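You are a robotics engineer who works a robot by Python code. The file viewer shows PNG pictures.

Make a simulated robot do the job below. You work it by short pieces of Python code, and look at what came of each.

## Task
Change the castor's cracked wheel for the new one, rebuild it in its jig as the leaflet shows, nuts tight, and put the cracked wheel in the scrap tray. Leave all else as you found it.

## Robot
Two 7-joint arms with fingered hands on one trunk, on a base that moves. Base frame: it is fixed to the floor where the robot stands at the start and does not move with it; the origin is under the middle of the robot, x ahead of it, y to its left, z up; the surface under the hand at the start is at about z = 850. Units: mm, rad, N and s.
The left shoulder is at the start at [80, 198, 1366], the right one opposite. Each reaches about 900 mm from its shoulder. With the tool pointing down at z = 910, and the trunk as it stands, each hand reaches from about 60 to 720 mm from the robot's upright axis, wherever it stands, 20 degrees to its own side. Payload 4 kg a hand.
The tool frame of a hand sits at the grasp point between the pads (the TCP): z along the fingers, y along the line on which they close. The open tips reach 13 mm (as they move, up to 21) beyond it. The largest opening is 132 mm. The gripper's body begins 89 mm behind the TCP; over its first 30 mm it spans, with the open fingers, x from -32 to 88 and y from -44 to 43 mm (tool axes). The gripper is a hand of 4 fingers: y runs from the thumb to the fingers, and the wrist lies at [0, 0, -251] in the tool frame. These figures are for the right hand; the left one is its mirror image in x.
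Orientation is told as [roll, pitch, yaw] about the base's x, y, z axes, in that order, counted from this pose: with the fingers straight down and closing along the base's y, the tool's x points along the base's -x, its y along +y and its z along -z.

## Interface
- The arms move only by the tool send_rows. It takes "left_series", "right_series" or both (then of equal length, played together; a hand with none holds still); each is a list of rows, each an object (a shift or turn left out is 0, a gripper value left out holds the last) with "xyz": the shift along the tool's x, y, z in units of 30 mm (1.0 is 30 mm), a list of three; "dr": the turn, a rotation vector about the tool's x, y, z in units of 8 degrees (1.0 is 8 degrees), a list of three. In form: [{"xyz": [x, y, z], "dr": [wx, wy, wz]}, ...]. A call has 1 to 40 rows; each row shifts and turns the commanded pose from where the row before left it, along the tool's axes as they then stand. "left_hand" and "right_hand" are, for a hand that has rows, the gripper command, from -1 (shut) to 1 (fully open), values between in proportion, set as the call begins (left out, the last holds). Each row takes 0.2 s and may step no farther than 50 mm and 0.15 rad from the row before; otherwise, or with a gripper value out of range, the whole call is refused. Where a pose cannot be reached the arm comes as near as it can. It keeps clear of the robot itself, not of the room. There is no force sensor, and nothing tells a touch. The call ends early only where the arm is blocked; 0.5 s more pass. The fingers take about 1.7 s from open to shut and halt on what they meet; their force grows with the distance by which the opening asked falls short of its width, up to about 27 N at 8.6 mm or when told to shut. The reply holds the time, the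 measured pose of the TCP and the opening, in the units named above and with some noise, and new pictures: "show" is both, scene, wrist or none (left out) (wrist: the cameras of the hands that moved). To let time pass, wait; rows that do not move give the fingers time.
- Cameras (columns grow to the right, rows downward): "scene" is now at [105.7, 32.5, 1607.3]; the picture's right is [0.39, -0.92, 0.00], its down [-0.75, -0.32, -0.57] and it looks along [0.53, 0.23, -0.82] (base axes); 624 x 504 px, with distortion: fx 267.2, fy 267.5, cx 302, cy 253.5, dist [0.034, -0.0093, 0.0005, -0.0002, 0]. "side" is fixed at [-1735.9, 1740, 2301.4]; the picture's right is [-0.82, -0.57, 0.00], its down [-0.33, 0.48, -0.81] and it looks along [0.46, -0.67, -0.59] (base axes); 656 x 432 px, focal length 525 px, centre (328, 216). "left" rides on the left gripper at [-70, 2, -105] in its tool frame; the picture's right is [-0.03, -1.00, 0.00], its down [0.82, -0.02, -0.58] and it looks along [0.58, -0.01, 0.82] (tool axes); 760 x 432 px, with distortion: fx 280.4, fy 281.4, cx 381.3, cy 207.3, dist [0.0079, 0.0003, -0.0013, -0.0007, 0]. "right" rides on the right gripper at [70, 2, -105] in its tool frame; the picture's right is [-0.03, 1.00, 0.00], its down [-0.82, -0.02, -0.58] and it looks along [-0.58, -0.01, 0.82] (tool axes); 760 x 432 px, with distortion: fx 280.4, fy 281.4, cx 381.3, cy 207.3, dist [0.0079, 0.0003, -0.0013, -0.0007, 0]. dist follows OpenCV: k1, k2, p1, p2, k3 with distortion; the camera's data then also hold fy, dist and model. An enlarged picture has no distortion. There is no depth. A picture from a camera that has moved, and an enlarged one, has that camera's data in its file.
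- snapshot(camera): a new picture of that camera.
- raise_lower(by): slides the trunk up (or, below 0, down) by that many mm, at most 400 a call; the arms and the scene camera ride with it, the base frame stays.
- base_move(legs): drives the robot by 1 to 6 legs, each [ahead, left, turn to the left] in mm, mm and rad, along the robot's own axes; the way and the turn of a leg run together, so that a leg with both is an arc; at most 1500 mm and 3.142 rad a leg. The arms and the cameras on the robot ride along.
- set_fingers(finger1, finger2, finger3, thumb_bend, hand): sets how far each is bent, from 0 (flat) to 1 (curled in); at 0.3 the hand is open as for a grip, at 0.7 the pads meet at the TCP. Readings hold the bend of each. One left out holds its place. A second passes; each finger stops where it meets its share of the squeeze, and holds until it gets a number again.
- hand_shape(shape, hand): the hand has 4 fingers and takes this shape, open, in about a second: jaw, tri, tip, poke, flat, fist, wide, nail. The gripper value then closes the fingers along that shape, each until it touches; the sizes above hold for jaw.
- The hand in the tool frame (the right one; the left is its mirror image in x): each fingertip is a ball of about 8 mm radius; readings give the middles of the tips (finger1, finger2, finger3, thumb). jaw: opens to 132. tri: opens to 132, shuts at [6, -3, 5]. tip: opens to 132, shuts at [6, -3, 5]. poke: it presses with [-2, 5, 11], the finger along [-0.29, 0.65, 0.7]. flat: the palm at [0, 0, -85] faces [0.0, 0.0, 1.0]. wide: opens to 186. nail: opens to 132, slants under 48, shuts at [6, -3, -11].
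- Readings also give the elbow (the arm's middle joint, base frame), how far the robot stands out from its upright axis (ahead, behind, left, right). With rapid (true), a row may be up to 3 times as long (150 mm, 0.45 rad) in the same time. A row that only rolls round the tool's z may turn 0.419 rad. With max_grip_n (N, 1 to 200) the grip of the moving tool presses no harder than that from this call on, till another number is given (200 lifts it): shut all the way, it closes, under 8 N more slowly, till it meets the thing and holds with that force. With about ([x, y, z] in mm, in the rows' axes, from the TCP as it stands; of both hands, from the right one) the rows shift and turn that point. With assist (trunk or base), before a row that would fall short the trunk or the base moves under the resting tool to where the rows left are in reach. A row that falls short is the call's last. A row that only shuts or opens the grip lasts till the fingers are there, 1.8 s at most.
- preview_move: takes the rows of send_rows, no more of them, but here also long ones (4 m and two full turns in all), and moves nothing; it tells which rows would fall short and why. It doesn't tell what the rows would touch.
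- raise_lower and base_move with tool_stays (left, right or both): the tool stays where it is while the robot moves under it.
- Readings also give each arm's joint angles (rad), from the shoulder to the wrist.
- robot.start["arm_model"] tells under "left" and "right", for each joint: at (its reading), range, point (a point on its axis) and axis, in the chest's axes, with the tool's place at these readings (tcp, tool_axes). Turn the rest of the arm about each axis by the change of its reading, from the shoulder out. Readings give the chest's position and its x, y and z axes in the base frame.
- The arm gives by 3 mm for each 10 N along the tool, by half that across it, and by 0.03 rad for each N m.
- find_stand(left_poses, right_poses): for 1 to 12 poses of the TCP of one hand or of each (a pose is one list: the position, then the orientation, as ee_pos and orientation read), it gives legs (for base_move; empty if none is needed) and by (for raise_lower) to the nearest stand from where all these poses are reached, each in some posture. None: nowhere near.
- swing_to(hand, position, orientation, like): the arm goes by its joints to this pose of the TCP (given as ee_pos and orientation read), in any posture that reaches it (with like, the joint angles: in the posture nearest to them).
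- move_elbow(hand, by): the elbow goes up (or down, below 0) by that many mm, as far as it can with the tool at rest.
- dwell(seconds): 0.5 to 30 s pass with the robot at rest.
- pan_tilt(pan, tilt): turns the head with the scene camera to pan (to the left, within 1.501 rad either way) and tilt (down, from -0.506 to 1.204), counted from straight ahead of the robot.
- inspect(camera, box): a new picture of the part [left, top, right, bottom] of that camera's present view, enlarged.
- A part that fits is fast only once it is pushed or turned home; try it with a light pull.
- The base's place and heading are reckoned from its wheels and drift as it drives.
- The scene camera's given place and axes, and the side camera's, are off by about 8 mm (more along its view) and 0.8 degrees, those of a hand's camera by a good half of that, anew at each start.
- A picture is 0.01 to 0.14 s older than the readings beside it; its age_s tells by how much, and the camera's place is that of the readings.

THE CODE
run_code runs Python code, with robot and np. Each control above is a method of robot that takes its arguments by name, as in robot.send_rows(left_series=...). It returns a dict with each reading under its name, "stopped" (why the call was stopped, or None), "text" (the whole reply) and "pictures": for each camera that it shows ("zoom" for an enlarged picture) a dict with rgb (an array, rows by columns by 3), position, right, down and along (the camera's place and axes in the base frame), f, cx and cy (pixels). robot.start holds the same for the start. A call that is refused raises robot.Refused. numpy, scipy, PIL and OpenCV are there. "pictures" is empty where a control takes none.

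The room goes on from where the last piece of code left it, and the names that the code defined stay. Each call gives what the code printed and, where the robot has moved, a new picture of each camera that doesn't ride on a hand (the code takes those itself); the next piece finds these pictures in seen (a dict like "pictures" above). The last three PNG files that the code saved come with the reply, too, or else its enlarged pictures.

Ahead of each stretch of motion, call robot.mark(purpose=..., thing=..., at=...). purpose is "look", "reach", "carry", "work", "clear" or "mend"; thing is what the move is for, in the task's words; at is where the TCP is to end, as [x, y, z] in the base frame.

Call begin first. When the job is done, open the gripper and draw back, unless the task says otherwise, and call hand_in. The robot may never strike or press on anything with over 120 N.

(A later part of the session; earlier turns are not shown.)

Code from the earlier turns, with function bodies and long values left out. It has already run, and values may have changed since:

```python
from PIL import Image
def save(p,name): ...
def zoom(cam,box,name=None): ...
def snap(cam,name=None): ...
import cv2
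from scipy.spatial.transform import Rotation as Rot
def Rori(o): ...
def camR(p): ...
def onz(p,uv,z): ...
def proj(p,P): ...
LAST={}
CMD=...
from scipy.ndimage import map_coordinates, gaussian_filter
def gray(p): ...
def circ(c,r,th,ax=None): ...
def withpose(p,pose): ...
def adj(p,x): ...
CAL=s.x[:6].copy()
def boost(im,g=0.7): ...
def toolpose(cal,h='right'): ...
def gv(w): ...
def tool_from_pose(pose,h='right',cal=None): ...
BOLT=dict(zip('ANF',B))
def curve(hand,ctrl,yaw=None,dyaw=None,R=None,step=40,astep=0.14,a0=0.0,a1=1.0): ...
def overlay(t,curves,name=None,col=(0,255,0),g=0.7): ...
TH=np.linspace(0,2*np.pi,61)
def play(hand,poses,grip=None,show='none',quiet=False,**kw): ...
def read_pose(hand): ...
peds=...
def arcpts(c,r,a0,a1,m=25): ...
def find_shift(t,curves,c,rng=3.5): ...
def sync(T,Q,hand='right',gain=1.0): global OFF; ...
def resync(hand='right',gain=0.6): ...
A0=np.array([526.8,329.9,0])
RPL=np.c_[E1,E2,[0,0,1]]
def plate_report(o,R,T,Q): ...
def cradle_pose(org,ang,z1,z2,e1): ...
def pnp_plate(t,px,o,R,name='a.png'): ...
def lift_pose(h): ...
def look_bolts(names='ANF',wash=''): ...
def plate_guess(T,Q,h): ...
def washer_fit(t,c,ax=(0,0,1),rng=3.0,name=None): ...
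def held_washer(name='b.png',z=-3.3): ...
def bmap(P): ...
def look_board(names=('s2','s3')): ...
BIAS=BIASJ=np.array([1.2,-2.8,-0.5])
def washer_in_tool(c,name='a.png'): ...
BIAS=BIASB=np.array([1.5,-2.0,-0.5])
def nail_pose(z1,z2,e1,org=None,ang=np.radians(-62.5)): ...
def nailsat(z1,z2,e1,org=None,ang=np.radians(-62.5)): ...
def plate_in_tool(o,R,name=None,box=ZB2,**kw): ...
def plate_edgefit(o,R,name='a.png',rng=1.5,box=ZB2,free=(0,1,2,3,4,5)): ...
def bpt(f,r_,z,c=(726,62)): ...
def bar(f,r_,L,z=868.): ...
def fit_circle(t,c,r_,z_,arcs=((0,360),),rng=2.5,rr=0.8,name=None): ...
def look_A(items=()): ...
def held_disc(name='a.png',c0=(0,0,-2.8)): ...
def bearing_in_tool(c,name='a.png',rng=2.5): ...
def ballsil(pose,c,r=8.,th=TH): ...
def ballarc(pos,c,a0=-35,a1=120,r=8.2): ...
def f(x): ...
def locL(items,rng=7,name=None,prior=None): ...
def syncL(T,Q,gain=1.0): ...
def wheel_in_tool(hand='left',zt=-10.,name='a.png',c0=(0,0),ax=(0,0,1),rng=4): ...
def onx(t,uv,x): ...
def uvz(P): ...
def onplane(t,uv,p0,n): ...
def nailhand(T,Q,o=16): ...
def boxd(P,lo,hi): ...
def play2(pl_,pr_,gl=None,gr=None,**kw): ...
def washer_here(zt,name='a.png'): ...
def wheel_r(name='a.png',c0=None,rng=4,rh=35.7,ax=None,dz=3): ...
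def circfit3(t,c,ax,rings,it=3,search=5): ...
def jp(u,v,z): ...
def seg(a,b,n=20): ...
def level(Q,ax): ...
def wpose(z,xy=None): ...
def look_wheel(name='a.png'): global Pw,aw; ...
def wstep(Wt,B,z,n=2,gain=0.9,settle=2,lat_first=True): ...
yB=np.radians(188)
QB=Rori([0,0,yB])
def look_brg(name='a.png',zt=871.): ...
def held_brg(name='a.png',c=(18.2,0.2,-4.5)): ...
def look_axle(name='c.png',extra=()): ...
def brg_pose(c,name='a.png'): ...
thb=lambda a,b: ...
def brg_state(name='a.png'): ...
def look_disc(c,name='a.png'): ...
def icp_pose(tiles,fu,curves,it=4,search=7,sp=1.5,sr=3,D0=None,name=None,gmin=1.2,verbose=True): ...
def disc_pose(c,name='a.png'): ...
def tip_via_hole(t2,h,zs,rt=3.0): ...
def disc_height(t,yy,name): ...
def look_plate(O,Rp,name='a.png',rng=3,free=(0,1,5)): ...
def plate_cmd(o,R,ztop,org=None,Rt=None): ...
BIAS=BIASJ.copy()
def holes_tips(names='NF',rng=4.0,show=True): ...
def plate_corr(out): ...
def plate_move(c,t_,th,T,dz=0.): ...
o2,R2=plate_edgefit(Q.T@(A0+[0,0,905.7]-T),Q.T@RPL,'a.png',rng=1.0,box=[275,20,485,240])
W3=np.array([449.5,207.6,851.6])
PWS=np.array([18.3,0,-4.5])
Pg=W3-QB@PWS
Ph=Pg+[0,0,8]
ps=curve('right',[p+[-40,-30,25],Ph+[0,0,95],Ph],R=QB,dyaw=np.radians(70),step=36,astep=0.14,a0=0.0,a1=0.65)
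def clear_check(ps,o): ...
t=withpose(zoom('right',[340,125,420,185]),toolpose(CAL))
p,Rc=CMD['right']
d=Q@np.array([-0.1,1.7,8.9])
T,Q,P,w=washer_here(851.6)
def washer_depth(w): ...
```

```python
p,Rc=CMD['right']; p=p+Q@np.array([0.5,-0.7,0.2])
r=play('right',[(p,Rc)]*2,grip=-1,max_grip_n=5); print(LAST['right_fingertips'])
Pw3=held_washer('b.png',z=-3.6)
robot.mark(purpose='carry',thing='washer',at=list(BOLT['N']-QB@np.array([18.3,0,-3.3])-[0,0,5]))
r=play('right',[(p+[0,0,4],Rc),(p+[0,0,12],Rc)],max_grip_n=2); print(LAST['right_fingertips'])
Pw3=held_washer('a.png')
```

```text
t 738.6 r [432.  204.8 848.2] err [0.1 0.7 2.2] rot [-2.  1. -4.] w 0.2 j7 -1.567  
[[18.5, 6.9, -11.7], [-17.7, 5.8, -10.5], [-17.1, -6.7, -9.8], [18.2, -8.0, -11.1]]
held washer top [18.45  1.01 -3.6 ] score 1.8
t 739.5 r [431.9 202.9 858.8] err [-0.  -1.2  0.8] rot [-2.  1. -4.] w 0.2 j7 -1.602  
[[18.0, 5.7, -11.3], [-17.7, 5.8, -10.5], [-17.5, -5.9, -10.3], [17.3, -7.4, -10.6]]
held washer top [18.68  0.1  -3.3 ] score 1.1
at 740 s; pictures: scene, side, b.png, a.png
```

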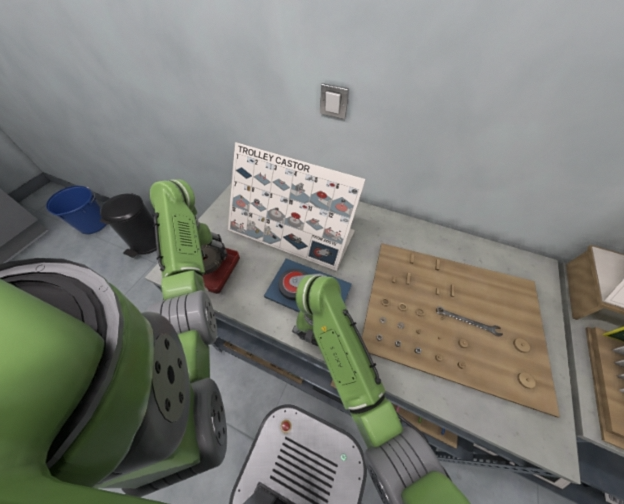

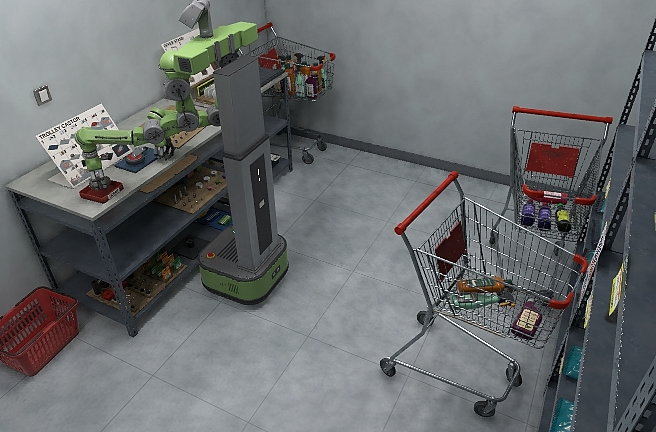

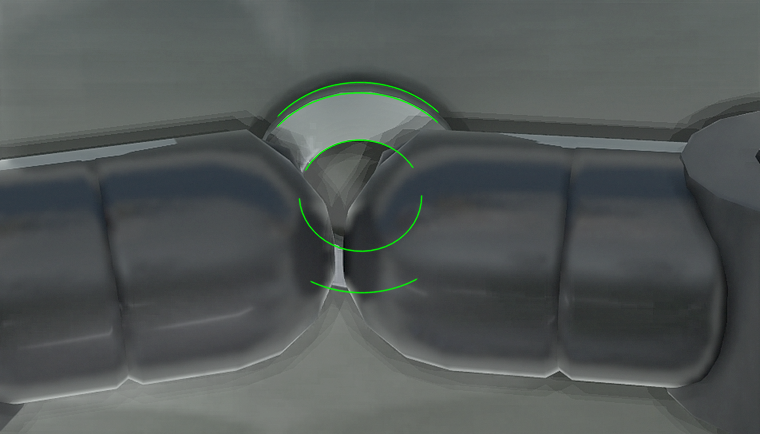

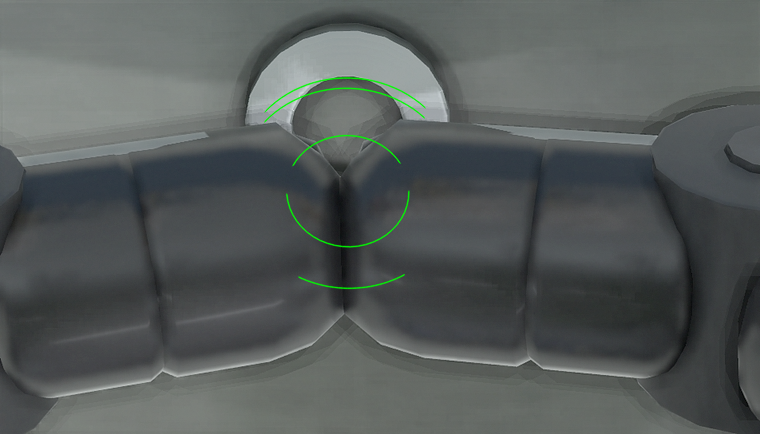

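```python
robot.mark(purpose='mend',thing='washer',at=list(p+[0,0,-3]))
r=play('right',[(p+[0,0,9],Rc),(p+[0,0,6],Rc),(p+[0,0,3.5],Rc),(p+[0,0,3.5],Rc)],grip=gv(17),max_grip_n=9); print(LAST['right_fingertips'])
T,Q,P,w=washer_here(849.0); w=washer_depth(w)
```

```text
t 740.8 r [433.  202.6 851.1] err [ 1.1 -1.5  1.6] rot [-2.  1. -4.] w 16.1 j7 -1.578  
[[18.3, 16.6, -11.0], [-18.6, 16.1, -11.2], [-18.1, -16.6, -11.3], [17.7, -17.1, -10.7]]
washer at [449.23 204.73 849.  ] in tool [17.82 -0.12  0.6 ] score 2.8 TCP [431.6  202.16 849.6 ]
washer by its size [17.37 -0.2   1.6 ]
at 741 s; pictures: scene, side, a.png
```

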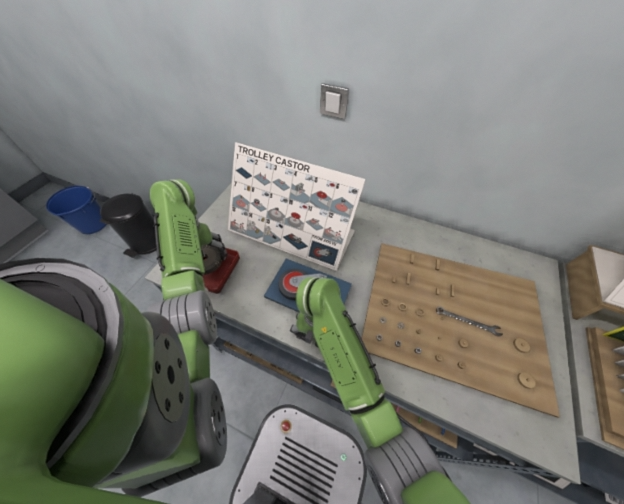

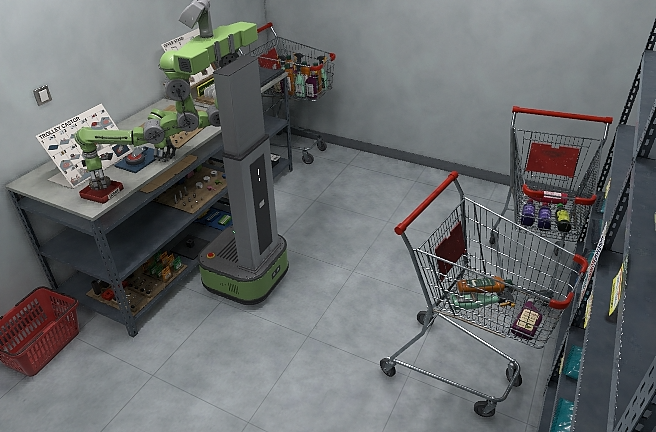

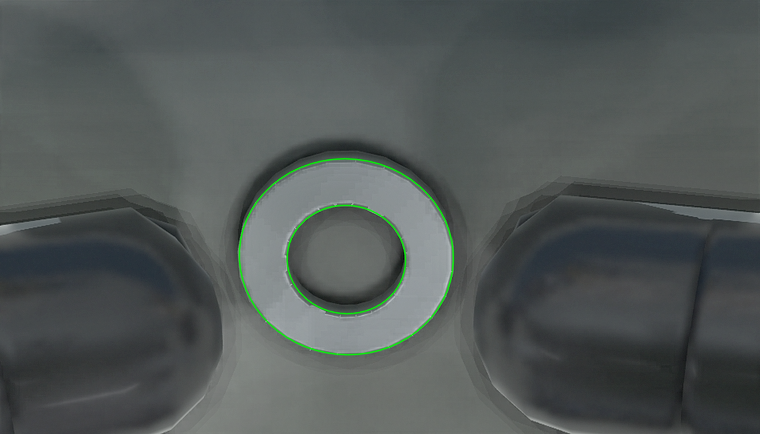

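```python
p,Rc=CMD['right']; d=Q@np.array([-0.5,-0.1,6.1])
r=play('right',[(p+[d[0],d[1],d[2]*0.6],Rc),(p+d,Rc),(p+d,Rc)]); print(LAST['right_fingertips'])
w=washer_depth([18,0,-4.0])
p=p+d
r=play('right',[(p,Rc)]*2,grip=-1,max_grip_n=5); print(LAST['right_fingertips'])
Pw3=held_washer('b.png',z=-3.6)
if LAST['right_fingertips'][0][1]-LAST['right_fingertips'][3][1]>22:
    robot.mark(purpose='carry',thing='washer',at=list(BOLT['N']-QB@np.array([18.3,0,-3.3])-[0,0,5]))
    r=play('right',[(p+[0,0,4],Rc),(p+[0,0,12],Rc)],max_grip_n=2); print(LAST['right_fingertips'])
    Pw3=held_washer('a.png'); washer_depth(Pw3)
```

```text
t 741.5 r [431.3 202.9 847. ] err [-0.1 -1.2  3.6] rot [-2. -0. -4.] w 16.8 j7 -1.56  
[[18.5, 15.9, -11.0], [-18.6, 16.1, -11.2], [-18.1, -16.6, -11.3], [17.2, -15.8, -10.7]]
washer by its size [17.97 -0.58 -3.  ]
t 742.4 r [431.2 202.9 847. ] err [-0.2 -1.2  3.6] rot [-1. -4. -4.] w 7.5 j7 -1.56  
[[17.7, 12.7, -10.6], [-17.7, 7.6, -10.4], [-18.4, -8.1, -11.4], [18.1, -14.3, -11.5]]
held washer top [18.41  0.05 -3.6 ] score 2.8
t 743.5 r [430.7 202.6 857.2] err [-0.7 -1.5  1.8] rot [-2. -1. -4.] w 3.6 j7 -1.595  
[[18.0, 12.0, -10.5], [-17.7, 6.0, -10.6], [-17.7, -7.2, -10.6], [18.7, -12.5, -10.8]]
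held washer top [18.82 -0.41 -3.3 ] score 2.5
washer by its size [17.9  -0.45 -1.3 ]
at 743 s; pictures: scene, side, b.png, a.png
```

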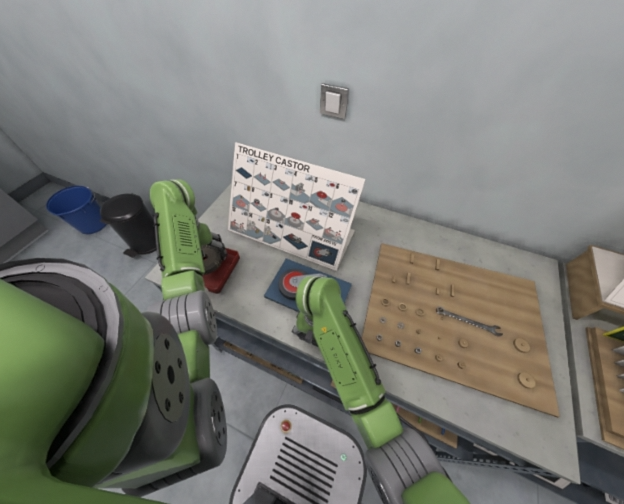

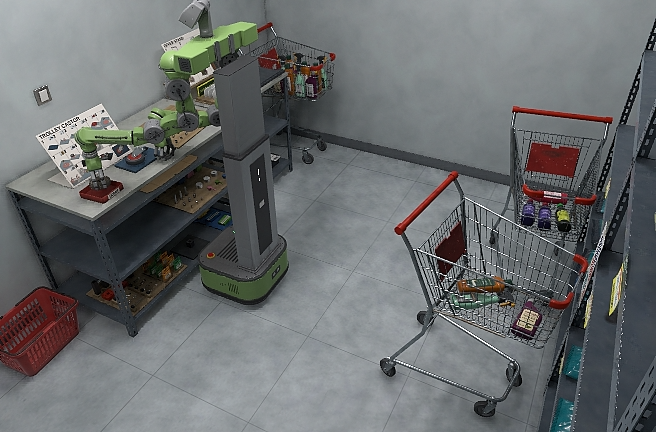

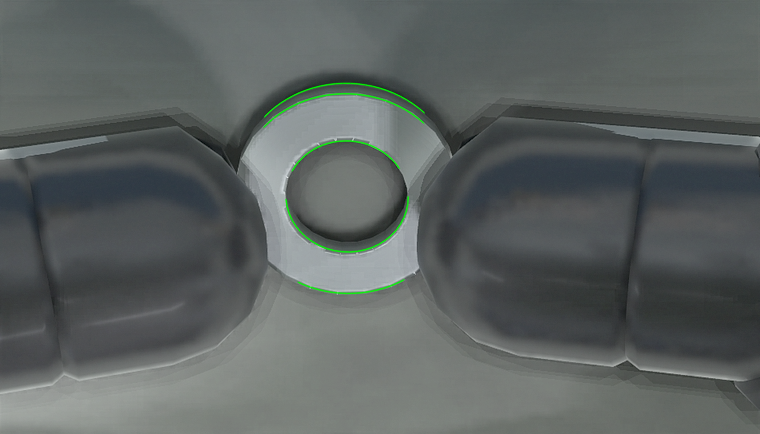

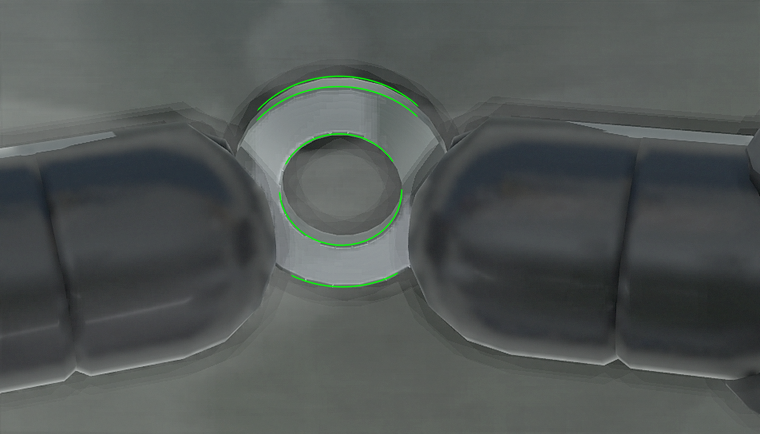

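```python
def washer_over(n,yaw,PHt,ctrl,step=34,hov=4.8):
    Qw_=Rori([0,0,yaw]); Ph=BOLT[n]+[0,0,hov]-Qw_@PHt; p=CMD['right'][0]
    ps=curve('right',[p+ctrl[0],Ph+ctrl[1],Ph],yaw=yaw,step=step); print(clear_check(ps,9))
    return play('right',ps+[ps[-1]]*2)
def washer_vs_tip(n,name='a.png',rng=4.0):
    """held washer and the bolt tip below it, in one enlarged picture"""
    Pw_=held_washer(None); fu=snap('right'); pose=adj(fu,CAL+np.r_[camR(fu).T@BIAS,0,0,0]); T,Q=tool_from_pose(pose)
    T2=read_pose('right')[0]; zc=0.5*(T[2]+T2[2]-0.5); T=T+[0,0,zc-T[2]]; pose=(pose[0]+[0,0,T[2]-tool_from_pose(pose)[0][2]],pose[1])
    t=withpose(zoom('right',[345,122,410,190]),pose); h=T+Q@Pw_; ax=-Q[:,2]
    if '_gx' not in t: t['_gy'],t['_gx']=np.gradient(gray(t).mean(-1))
    M=np.zeros(t['rgb'].shape[:2],np.uint8); M2=M.copy(); M3=M.copy()
    cv2.fillConvexPoly(M,proj(t,circ(h,4.1,TH,ax)).astype(np.int32),1); cv2.fillConvexPoly(M2,proj(t,circ(h-1.6*ax,4.1,TH,ax)).astype(np.int32),1)
    M=(M*M2).astype(float)
    if h[2]<921: M[:]=1
    c0=BOLT[n]; cvs=[circ(c0,3.0,TH),circ(c0-[0,0,1.3],3.95,TH)]; U0=np.vstack([proj(t,c) for c in cvs]); nn=[]
    for c in cvs:
        u=proj(t,c); dd=np.gradient(u,axis=0); m=np.c_[dd[:,1],-dd[:,0]]; nn.append(m/np.linalg.norm(m,axis=1)[:,None])
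    nn=np.vstack(nn); g=np.arange(-rng,rng+.01,0.1); S=np.stack(np.meshgrid(g,g),-1).reshape(-1,2)
    J=np.stack([proj(t,c0+[1,0,0])-proj(t,c0),proj(t,c0+[0,1,0])-proj(t,c0)]); X=U0[None]+(S@J)[:,None]; co=[X[...,1],X[...,0]]
    e=np.sqrt(np.abs(map_coordinates(t['_gx'],co,order=1)*nn[:,0]+map_coordinates(t['_gy'],co,order=1)*nn[:,1])); m=map_coordinates(M,co,order=0)
    sc=(e*m).sum(1)/(m.sum(1)+0.15*len(U0))-0.01*(S**2).sum(1); k=sc.argmax(); B=c0+[*S[k],0]
    im=overlay(t,[circ(h,4.4,TH,ax)],None,g=0.6)
    for c in (circ(B,3.0,TH),circ(B-[0,0,1.3],3.95,TH)): cv2.polylines(im,[(proj(t,c)*16).astype(np.int32)],False,(255,0,255),1,cv2.LINE_AA,4)
    Image.fromarray(np.hstack([im,boost(t['rgb'],0.6)])).save(name)
    print('washer top',h,'tip',B,'tip - washer',(B-h)[:2],'map - washer',(c0-h)[:2],'%.2f'%sc[k]); return h,B,Q
resync(gain=0.5)
r=washer_over('N',yB,np.array([18.6,-0.4,-3.3]),([0,0,95],[-30,-18,28]))
h,B,Q=washer_vs_tip('N'); save(snap('right'),'b.png')
```

```text
[24. 46. 53. 40. 15.  6.]
t 745.5 r [527.9 262.6 919.2] err [ 1.5  3.4 -1.8] rot [-2. -1. -4.] w 3.6 j7 -1.74  
held washer top [18.74 -0.36 -3.3 ] score 2.2
washer top [546.81 264.6  922.87] tip [545.82 261.63 919.5 ] tip - washer [-0.99 -2.97] map - washer [-2.09 -2.37] 1.29
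at 745 s; pictures: scene, side, a.png, b.png
```

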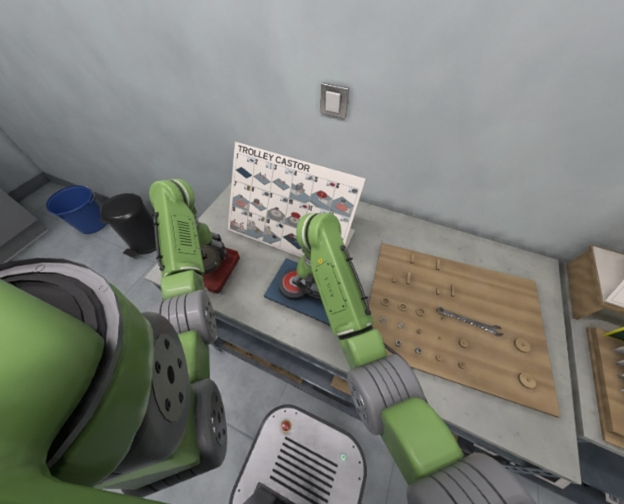

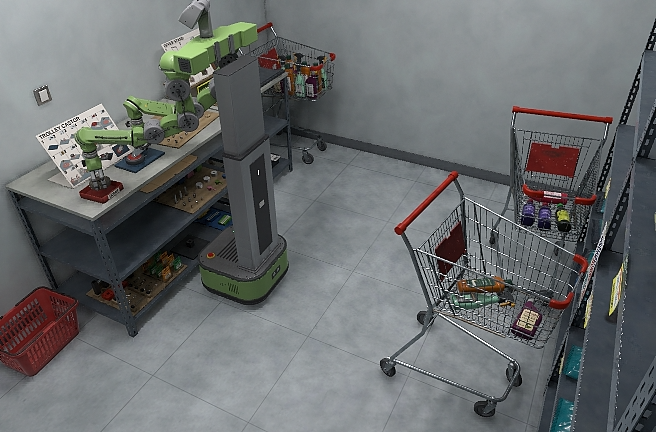

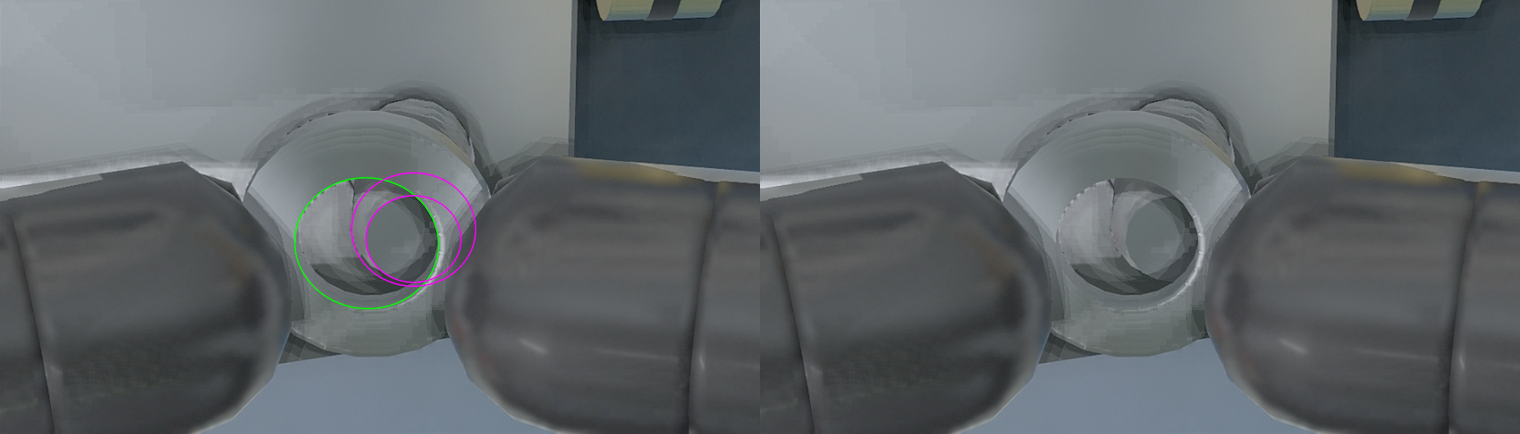

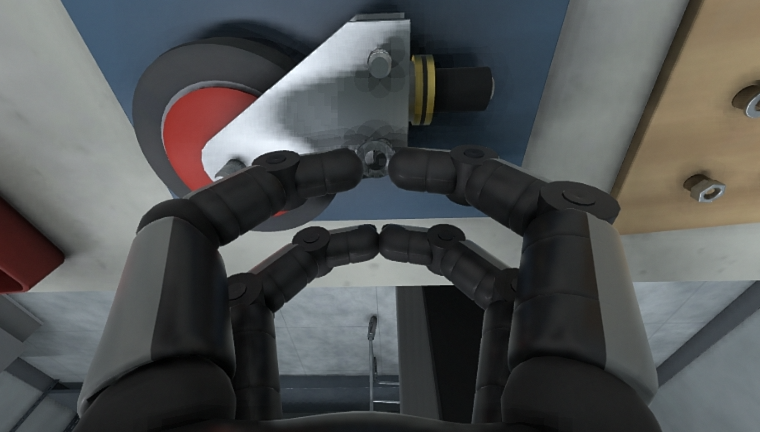

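```python
p,Rc=CMD['right']; d=np.array([-1.2,-2.75,0])
r=play('right',[(p+d,Rc)]*3)
h,B,Q=washer_vs_tip('N',rng=3)
```

```text
t 746.1 r [526.7 260.  919.3] err [ 1.5  3.5 -1.7] rot [-2. -1. -4.] w 3.6 j7 -1.751  
held washer top [18.7  -0.31 -3.3 ] score 2.4
washer top [543.66 259.73 923.69] tip [543.92 261.13 919.5 ] tip - washer [0.26 1.39] map - washer [1.06 2.49] 1.59
at 746 s; pictures: scene, side, a.png
```

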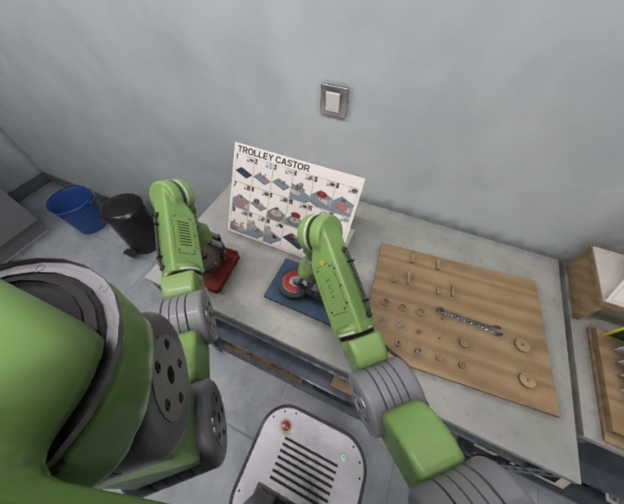

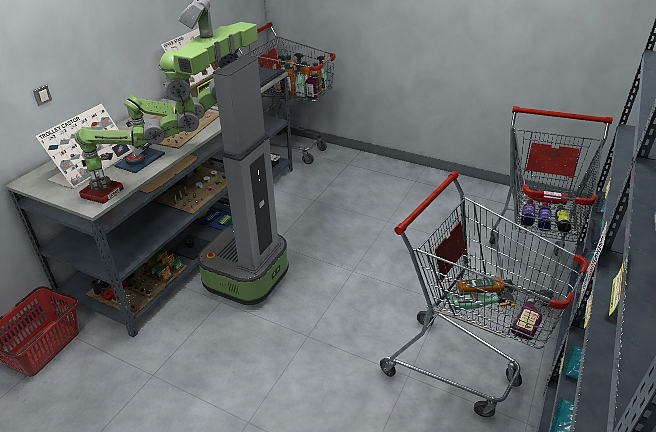

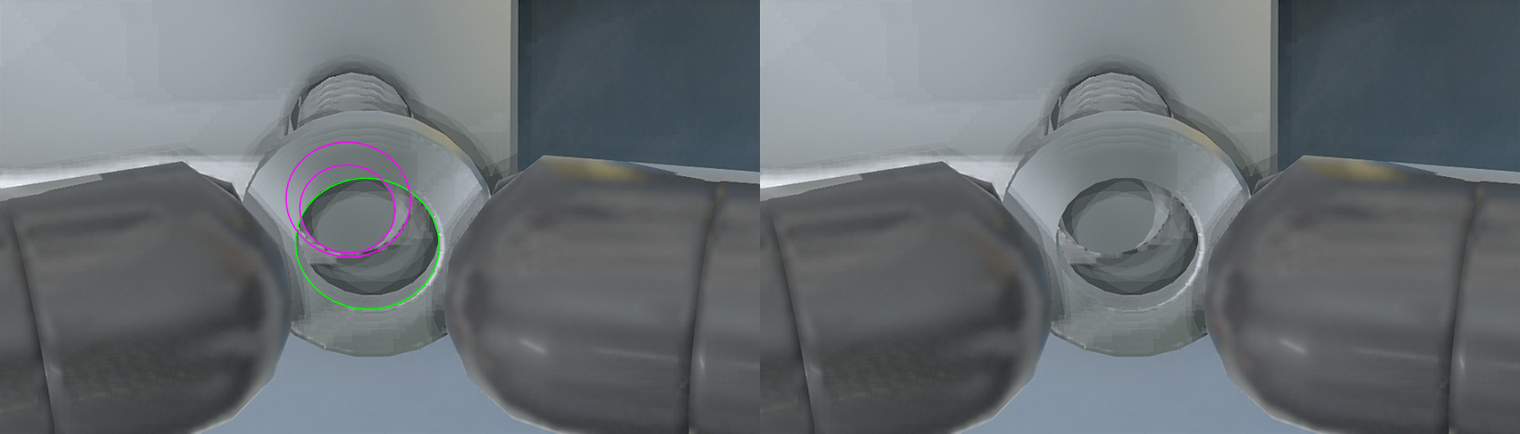

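```python
p,Rc=CMD['right']; d=np.array([0.3,1.2,0])
r=play('right',[(p+d,Rc)]*2+[(p+d-[0,0,z],Rc) for z in (1.5,3.5,5.5,7.5,7.5)]); print(LAST['right_fingertips'])
h,B,Q=washer_vs_tip('N',rng=2.5)
```

```text
t 747.7 r [525.7 258.2 912.2] err [ 0.2  0.5 -1.3] rot [-4. -2. -4.] w 3.6 j7 -1.724  
[[18.0, 12.0, -10.5], [-17.7, 6.0, -10.6], [-17.7, -7.2, -10.6], [18.7, -12.5, -10.8]]
held washer top [18.71 -0.37 -3.3 ] score 2.2
washer top [544.82 261.24 915.53] tip [545.32 261.53 919.5 ] tip - washer [0.5  0.28] map - washer [-0.1   0.98] 1.87
at 748 s; pictures: scene, side, a.png
```

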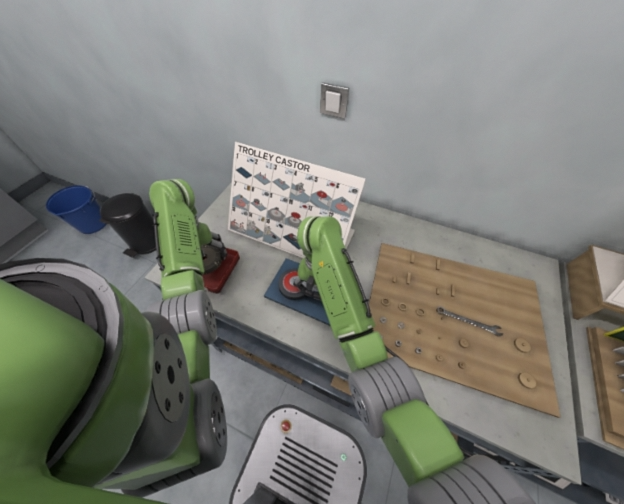

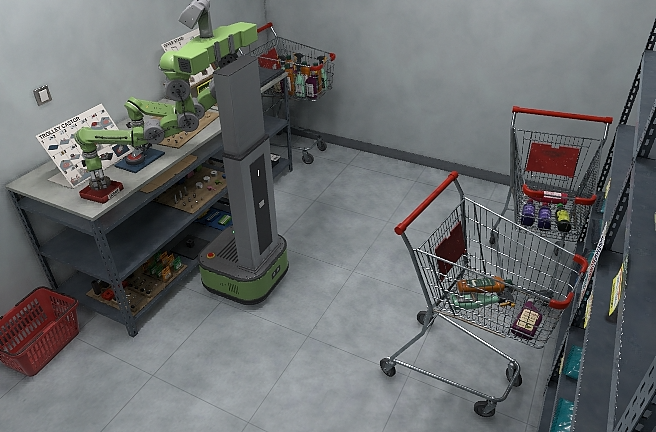

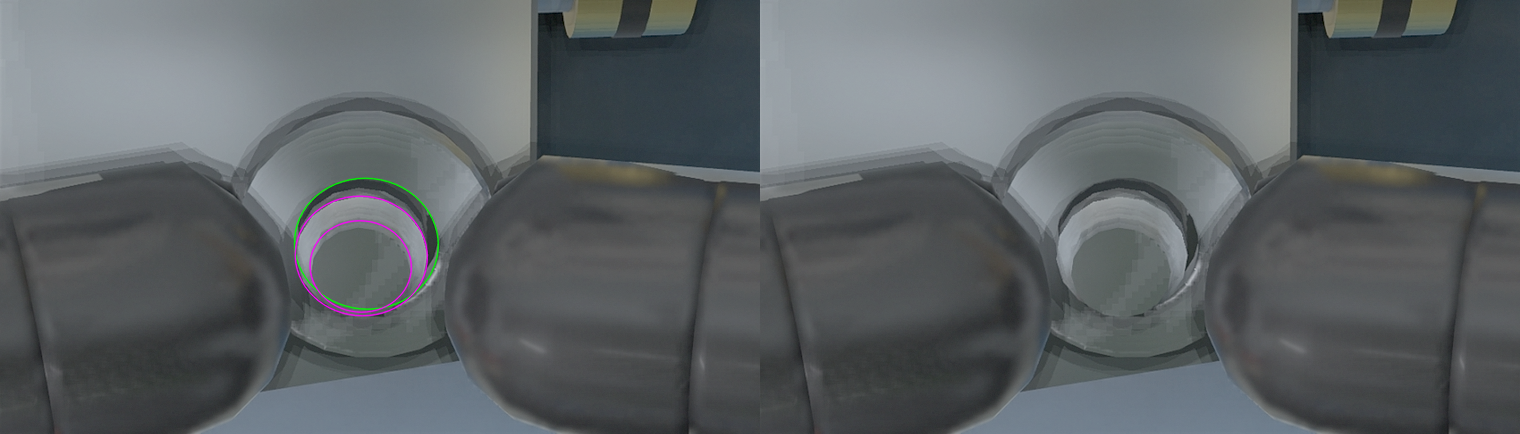

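```python
def washer_release(name='c.png',n='N'):
    p,Rc=CMD['right']; p=p-[0,0,1.5]; robot.mark(purpose='clear',thing='washer',at=list(p+[0,0,16]))
    r=play('right',[(p,Rc)]*3+[(p+[0,0,6],Rc),(p+[0,0,16],Rc)],grip=gv(17),max_grip_n=9)
    fu=snap('right'); pose=adj(fu,CAL+np.r_[camR(fu).T@BIAS,0,0,0]); t=withpose(zoom('right',[340,100,415,175]),pose)
    B=onz(t,find_shift(t,[circ(BOLT[n],3,TH)],BOLT[n],3)[0],919.5); overlay(t,[circ(B,3,TH),circ(B-[0,0,12.2],7.9,TH)],name)
def to_ped_washer(s,yaw,hov=7):
    global BIAS
    resync(gain=0.5); BIAS=BIASB.copy(); Qs=Rori([0,0,yaw]); Wp=np.array([*peds[s],868.1]); Pg=Wp-Qs@np.array([18.3,0,-4.0]); Ph=Pg+[0,0,hov]
    robot.mark(purpose='reach',thing='washer',at=list(Pg)); p=CMD['right'][0]
    ps=curve('right',[p+[0,-40,22],Ph+[0,20,70],Ph],yaw=yaw,step=42,a0=0.05,a1=0.8); print(clear_check(ps,17))
    r=play('right',ps+[ps[-1]]*3)
    T,Q,P,w=washer_here(868.1); w2=washer_depth(w); return T,Q,P,w,w2
washer_release()
y1=np.radians(105); T,Q,P,w,w2=to_ped_washer('s1',y1); save(snap('right'),'b.png')
```

```text
t 749.2 r [526.8 258.3 927.7] err [ 1.3  0.6 -0.3] rot [-2. -1. -2.] w 15.8 j7 -1.772  
[15. 21. 27. 31. 35. 45. 57. 68. 65. 64. 66. 69. 69.]
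t 752.6 r [569.9  79.5 872.8] err [ 1.  -0.3  1.7] rot [-0.  9.  0.] w 15.8 j7 -0.682  
washer at [572.46  60.62 868.1 ] in tool [19.19  1.49  2.85] score 2.3 TCP [568.96  79.54 870.96]
washer by its size [19.79  1.56  2.35]
at 753 s; pictures: scene, side, c.png, a.png, b.png
```

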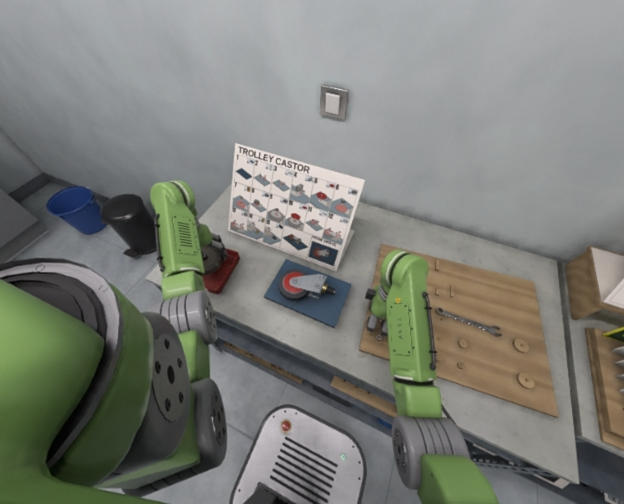

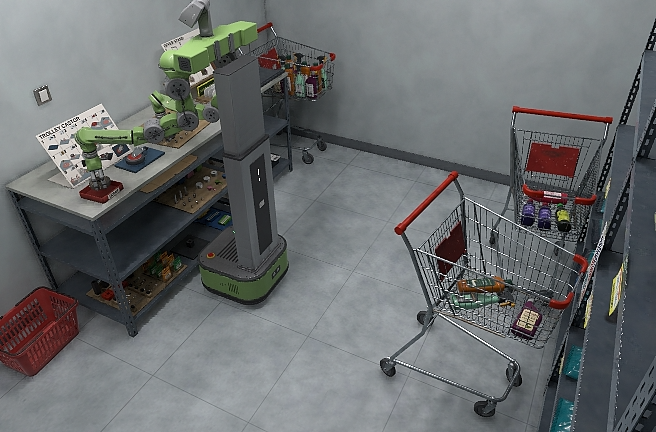

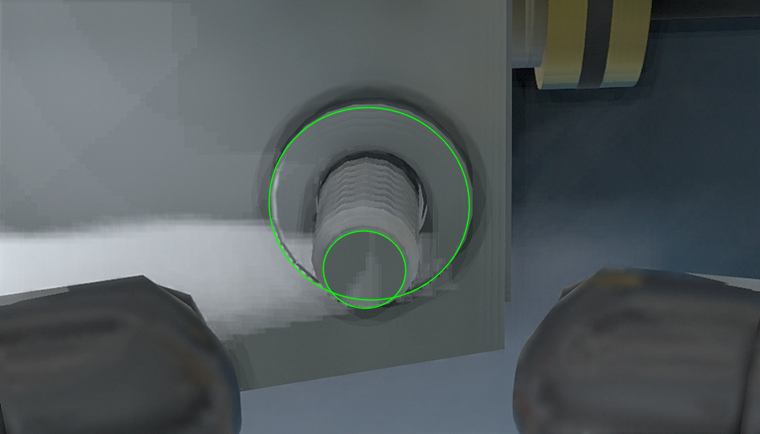

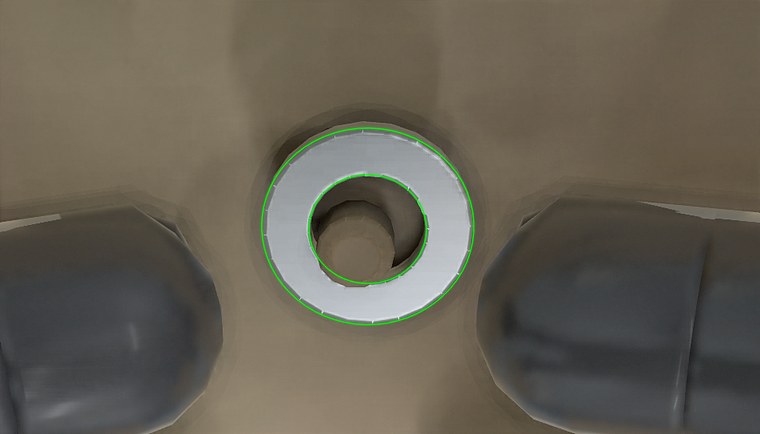

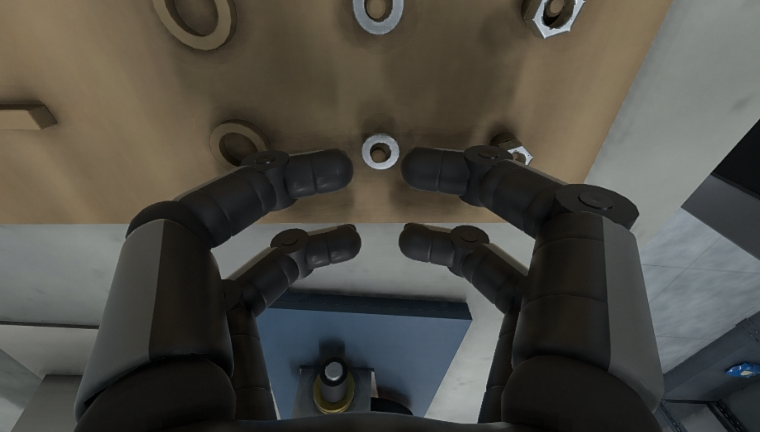

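```python
def mean_pose(k=5):
    Ts=[];Qs=[]
    for i in range(k):
        fu=snap('right'); T,Q=tool_from_pose(adj(fu,CAL+np.r_[camR(fu).T@BIAS,0,0,0])); Ts.append(T); Qs.append(Q)
    print('z samples',np.round([t[2] for t in Ts],1)); return np.mean(Ts,0),Rot.from_matrix(Qs).mean().as_matrix()
Tm,Qm=mean_pose(); print(Tm,Tm[2]-868.1)
Tb,Qb=look_board(('s3',)) if False else (None,None)
def along_ray(w,z):
    c=toolpose(CAL)[0]; return c+(w-c)*(z-c[2])/(w[2]-c[2])
zest=0.5*(Tm[2]-868.1)+0.5*(w2[2]-1.5); wv=along_ray(w,zest); print(wv)
p,Rc=CMD['right']; d=Q@(wv-np.array([18.0,0,-4.4]))
r=play('right',[(p+[d[0],d[1],d[2]*0.45],Rc),(p+d,Rc),(p+d,Rc),(p+d,Rc)])
T,Q,P,w=washer_here(868.1); w2=washer_depth(w); Tm,Qm=mean_pose(); print(Tm[2]-868.1)
```

```text
z samples [871. 871. 871. 871. 871.]
[568.96  79.54 870.96] 2.8592139848552733
[19.64  1.51  1.86]
t 753.5 r [567.7  78.7 866. ] err [-0.1  0.9  1.1] rot [-2.  9. -2.] w 15.8 j7 -0.656  
washer at [573.75  61.29 868.1 ] in tool [17.81 -0.61 -3.77] score 2.1 TCP [568.58  78.34 864.36]
washer by its size [16.25 -0.68 -0.27]
z samples [864.4 864.4 864.4 864.4 864.4]
-3.7420291991475096
at 754 s; pictures: scene, side, a.png
```

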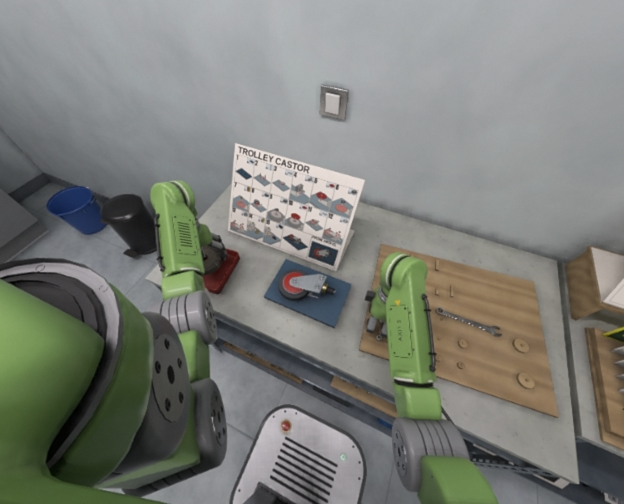

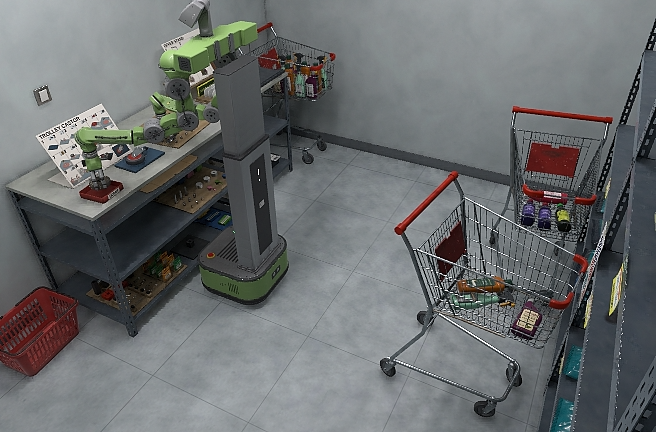

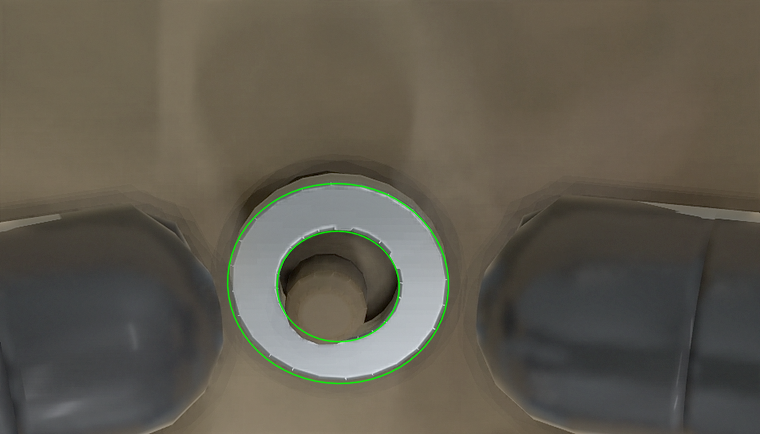

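```python
def grab_ped_washer(dt,dest):
    p,Rc=CMD['right']; p=p+Rc@np.array(dt,float)
    r=play('right',[(p,Rc)]*2,quiet=True)
    r=play('right',[(p,Rc)]*2,grip=-1,max_grip_n=3); print(LAST['right_fingertips'])
    Pw_=held_washer('b.png',z=-4.0); gap=LAST['right_fingertips'][0][1]-LAST['right_fingertips'][3][1]
    if gap>20:
        robot.mark(purpose='carry',thing='washer',at=list(BOLT[dest]-Rc@np.array([18.3,0,-3.3])-[0,0,5]))
        r=play('right',[(p+[0,0,3],Rc),(p+[0,0,9],Rc)],max_grip_n=2); print(LAST['right_fingertips'])
        Pw_=held_washer('a.png')
    return Pw_
Pw1=grab_ped_washer([-0.3,-0.5,1.1],'A')
```

```text
t 755.4 r [567.7  78.4 862.3] err [-0.5  0.2 -1.5] rot [-2.  9. -2.] w 6.0 j7 -0.648  
[[17.5, 12.0, -10.8], [-18.3, 6.9, -11.7], [-18.6, -7.2, -11.7], [18.7, -13.3, -10.3]]
held washer top [15.71 -0.47 -4.  ] score 2.4
t 756.3 r [567.9  78.3 871.9] err [-0.3  0.1 -0.9] rot [-2.  9. -2.] w 4.2 j7 -0.682  
[[17.9, 11.8, -9.3], [-19.0, 6.1, -11.6], [-18.3, -7.5, -11.3], [18.0, -12.8, -9.9]]
held washer top [15.78 -0.4  -3.3 ] score 2.4
at 756 s; pictures: scene, side, b.png, a.png
```

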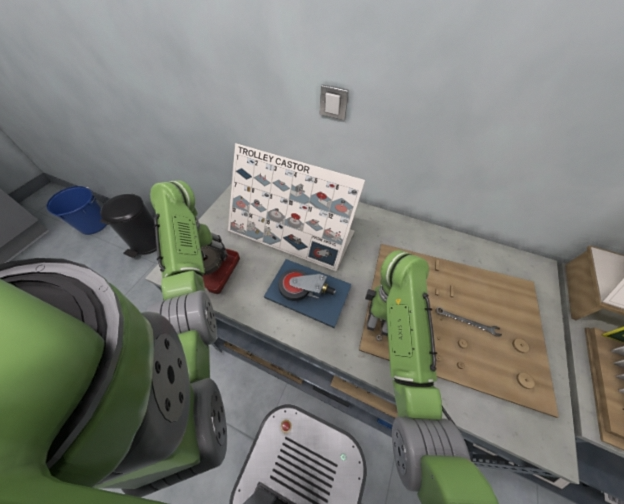

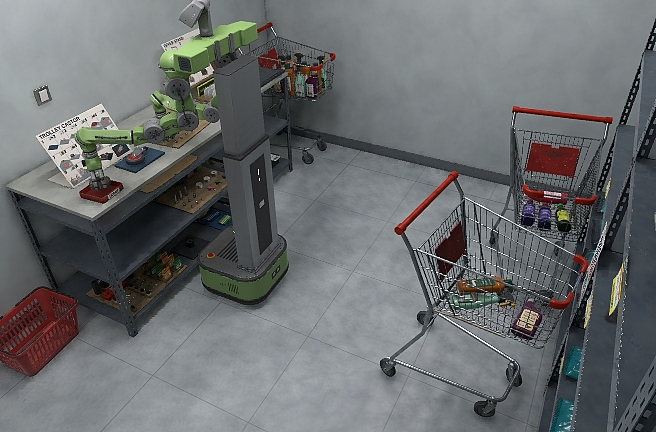

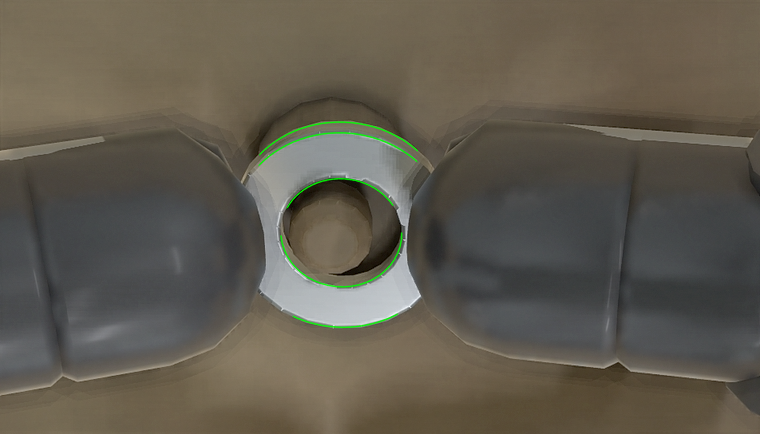

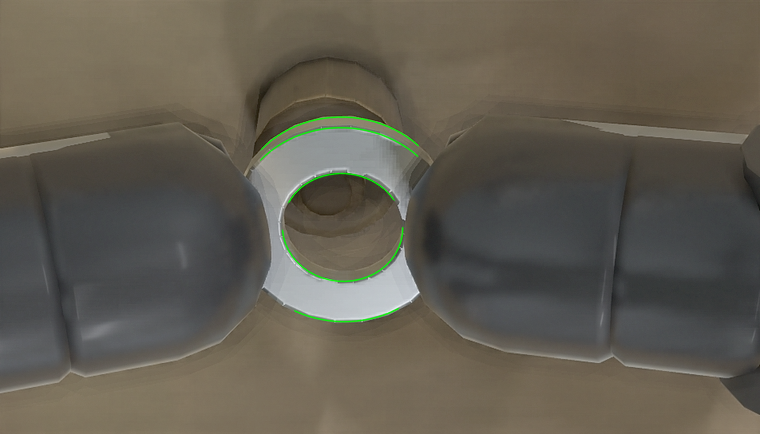

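```python
resync(gain=0.5); BIAS=BIASJ.copy()
Q1=Rori([0,0,y1]); Ph=BOLT['A']+[0,0,5.0]-Q1@Pw1; p=CMD['right'][0]
ps=curve('right',[p+[0,0,80],Ph+[0,-45,30],Ph],yaw=y1,step=38); print(clear_check(ps,9),[x[0].round(0).tolist() for x in ps])
r=play('right',ps[:2]); Pw_=held_washer('b.png')
if abs(Pw_[0]-Pw1[0])<0.35:
    r=play('right',ps[2:]+[ps[-1]]*4); h,B,Q=washer_vs_tip('A')
```

```text
[74. 69. 68. 55. 28. 23. 21. 16.  6.] [[567.0, 83.0, 890.0], [562.0, 109.0, 916.0], [555.0, 144.0, 929.0], [548.0, 180.0, 936.0], [541.0, 217.0, 940.0], [534.0, 254.0, 940.0], [528.0, 291.0, 937.0], [523.0, 327.0, 929.0], [522.0, 344.0, 921.0]]
t 757.3 r [562.8 108.2 915.3] err [ 1.1 -1.  -0.4] rot [-1.  4. -1.] w 4.2 j7 -0.791  
held washer top [15.81 -0.72 -3.3 ] score 2.3
t 759.7 r [523.5 343.  920.2] err [ 1.5 -1.5 -1. ] rot [ 4.  0. -3.] w 4.4 j7 -0.033  
held washer top [15.71 -0.83 -3.3 ] score 2.2
washer top [528.45 327.18 922.49] tip [526.11 329.33 919.5 ] tip - washer [-2.35  2.15] map - washer [-2.05  2.15] 1.55
at 760 s; pictures: scene, side, b.png, a.png
```

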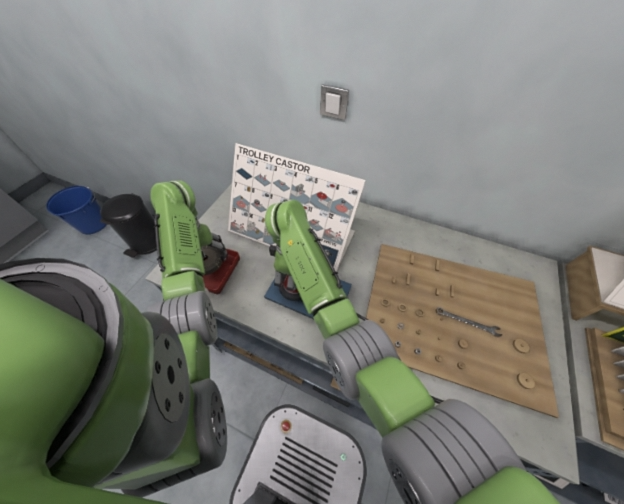

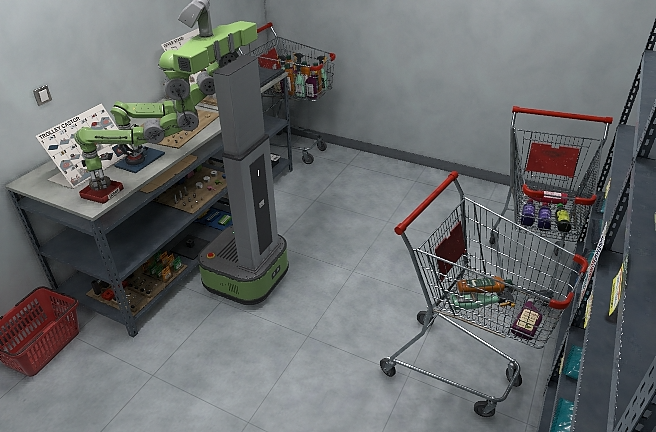

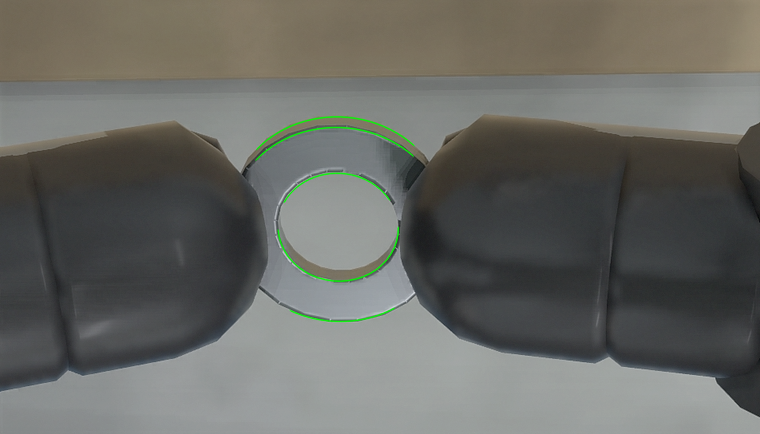

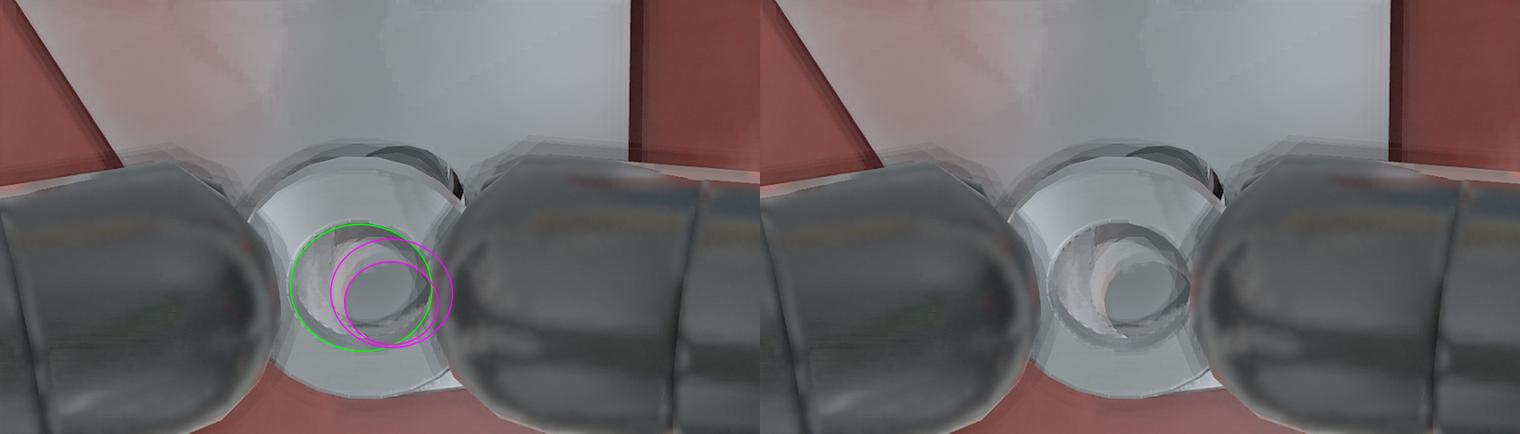

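```python
p,Rc=CMD['right']; d=np.r_[(B-h)[:2]*0.85,0.5]
r=play('right',[(p+d,Rc)]*3)
h,B,Q=washer_vs_tip('A',rng=2.5)
```

```text
t 760.6 r [521.  344.7 920.7] err [ 1.  -1.6 -1. ] rot [ 6.  1. -3.] w 4.4 j7 -0.026  
held washer top [15.7  -0.89 -3.3 ] score 2.1
washer top [525.89 330.11 923.93] tip [525.61 329.43 919.5 ] tip - washer [-0.28 -0.68] map - washer [ 0.52 -0.78] 1.70
at 761 s; pictures: scene, side, a.png
```

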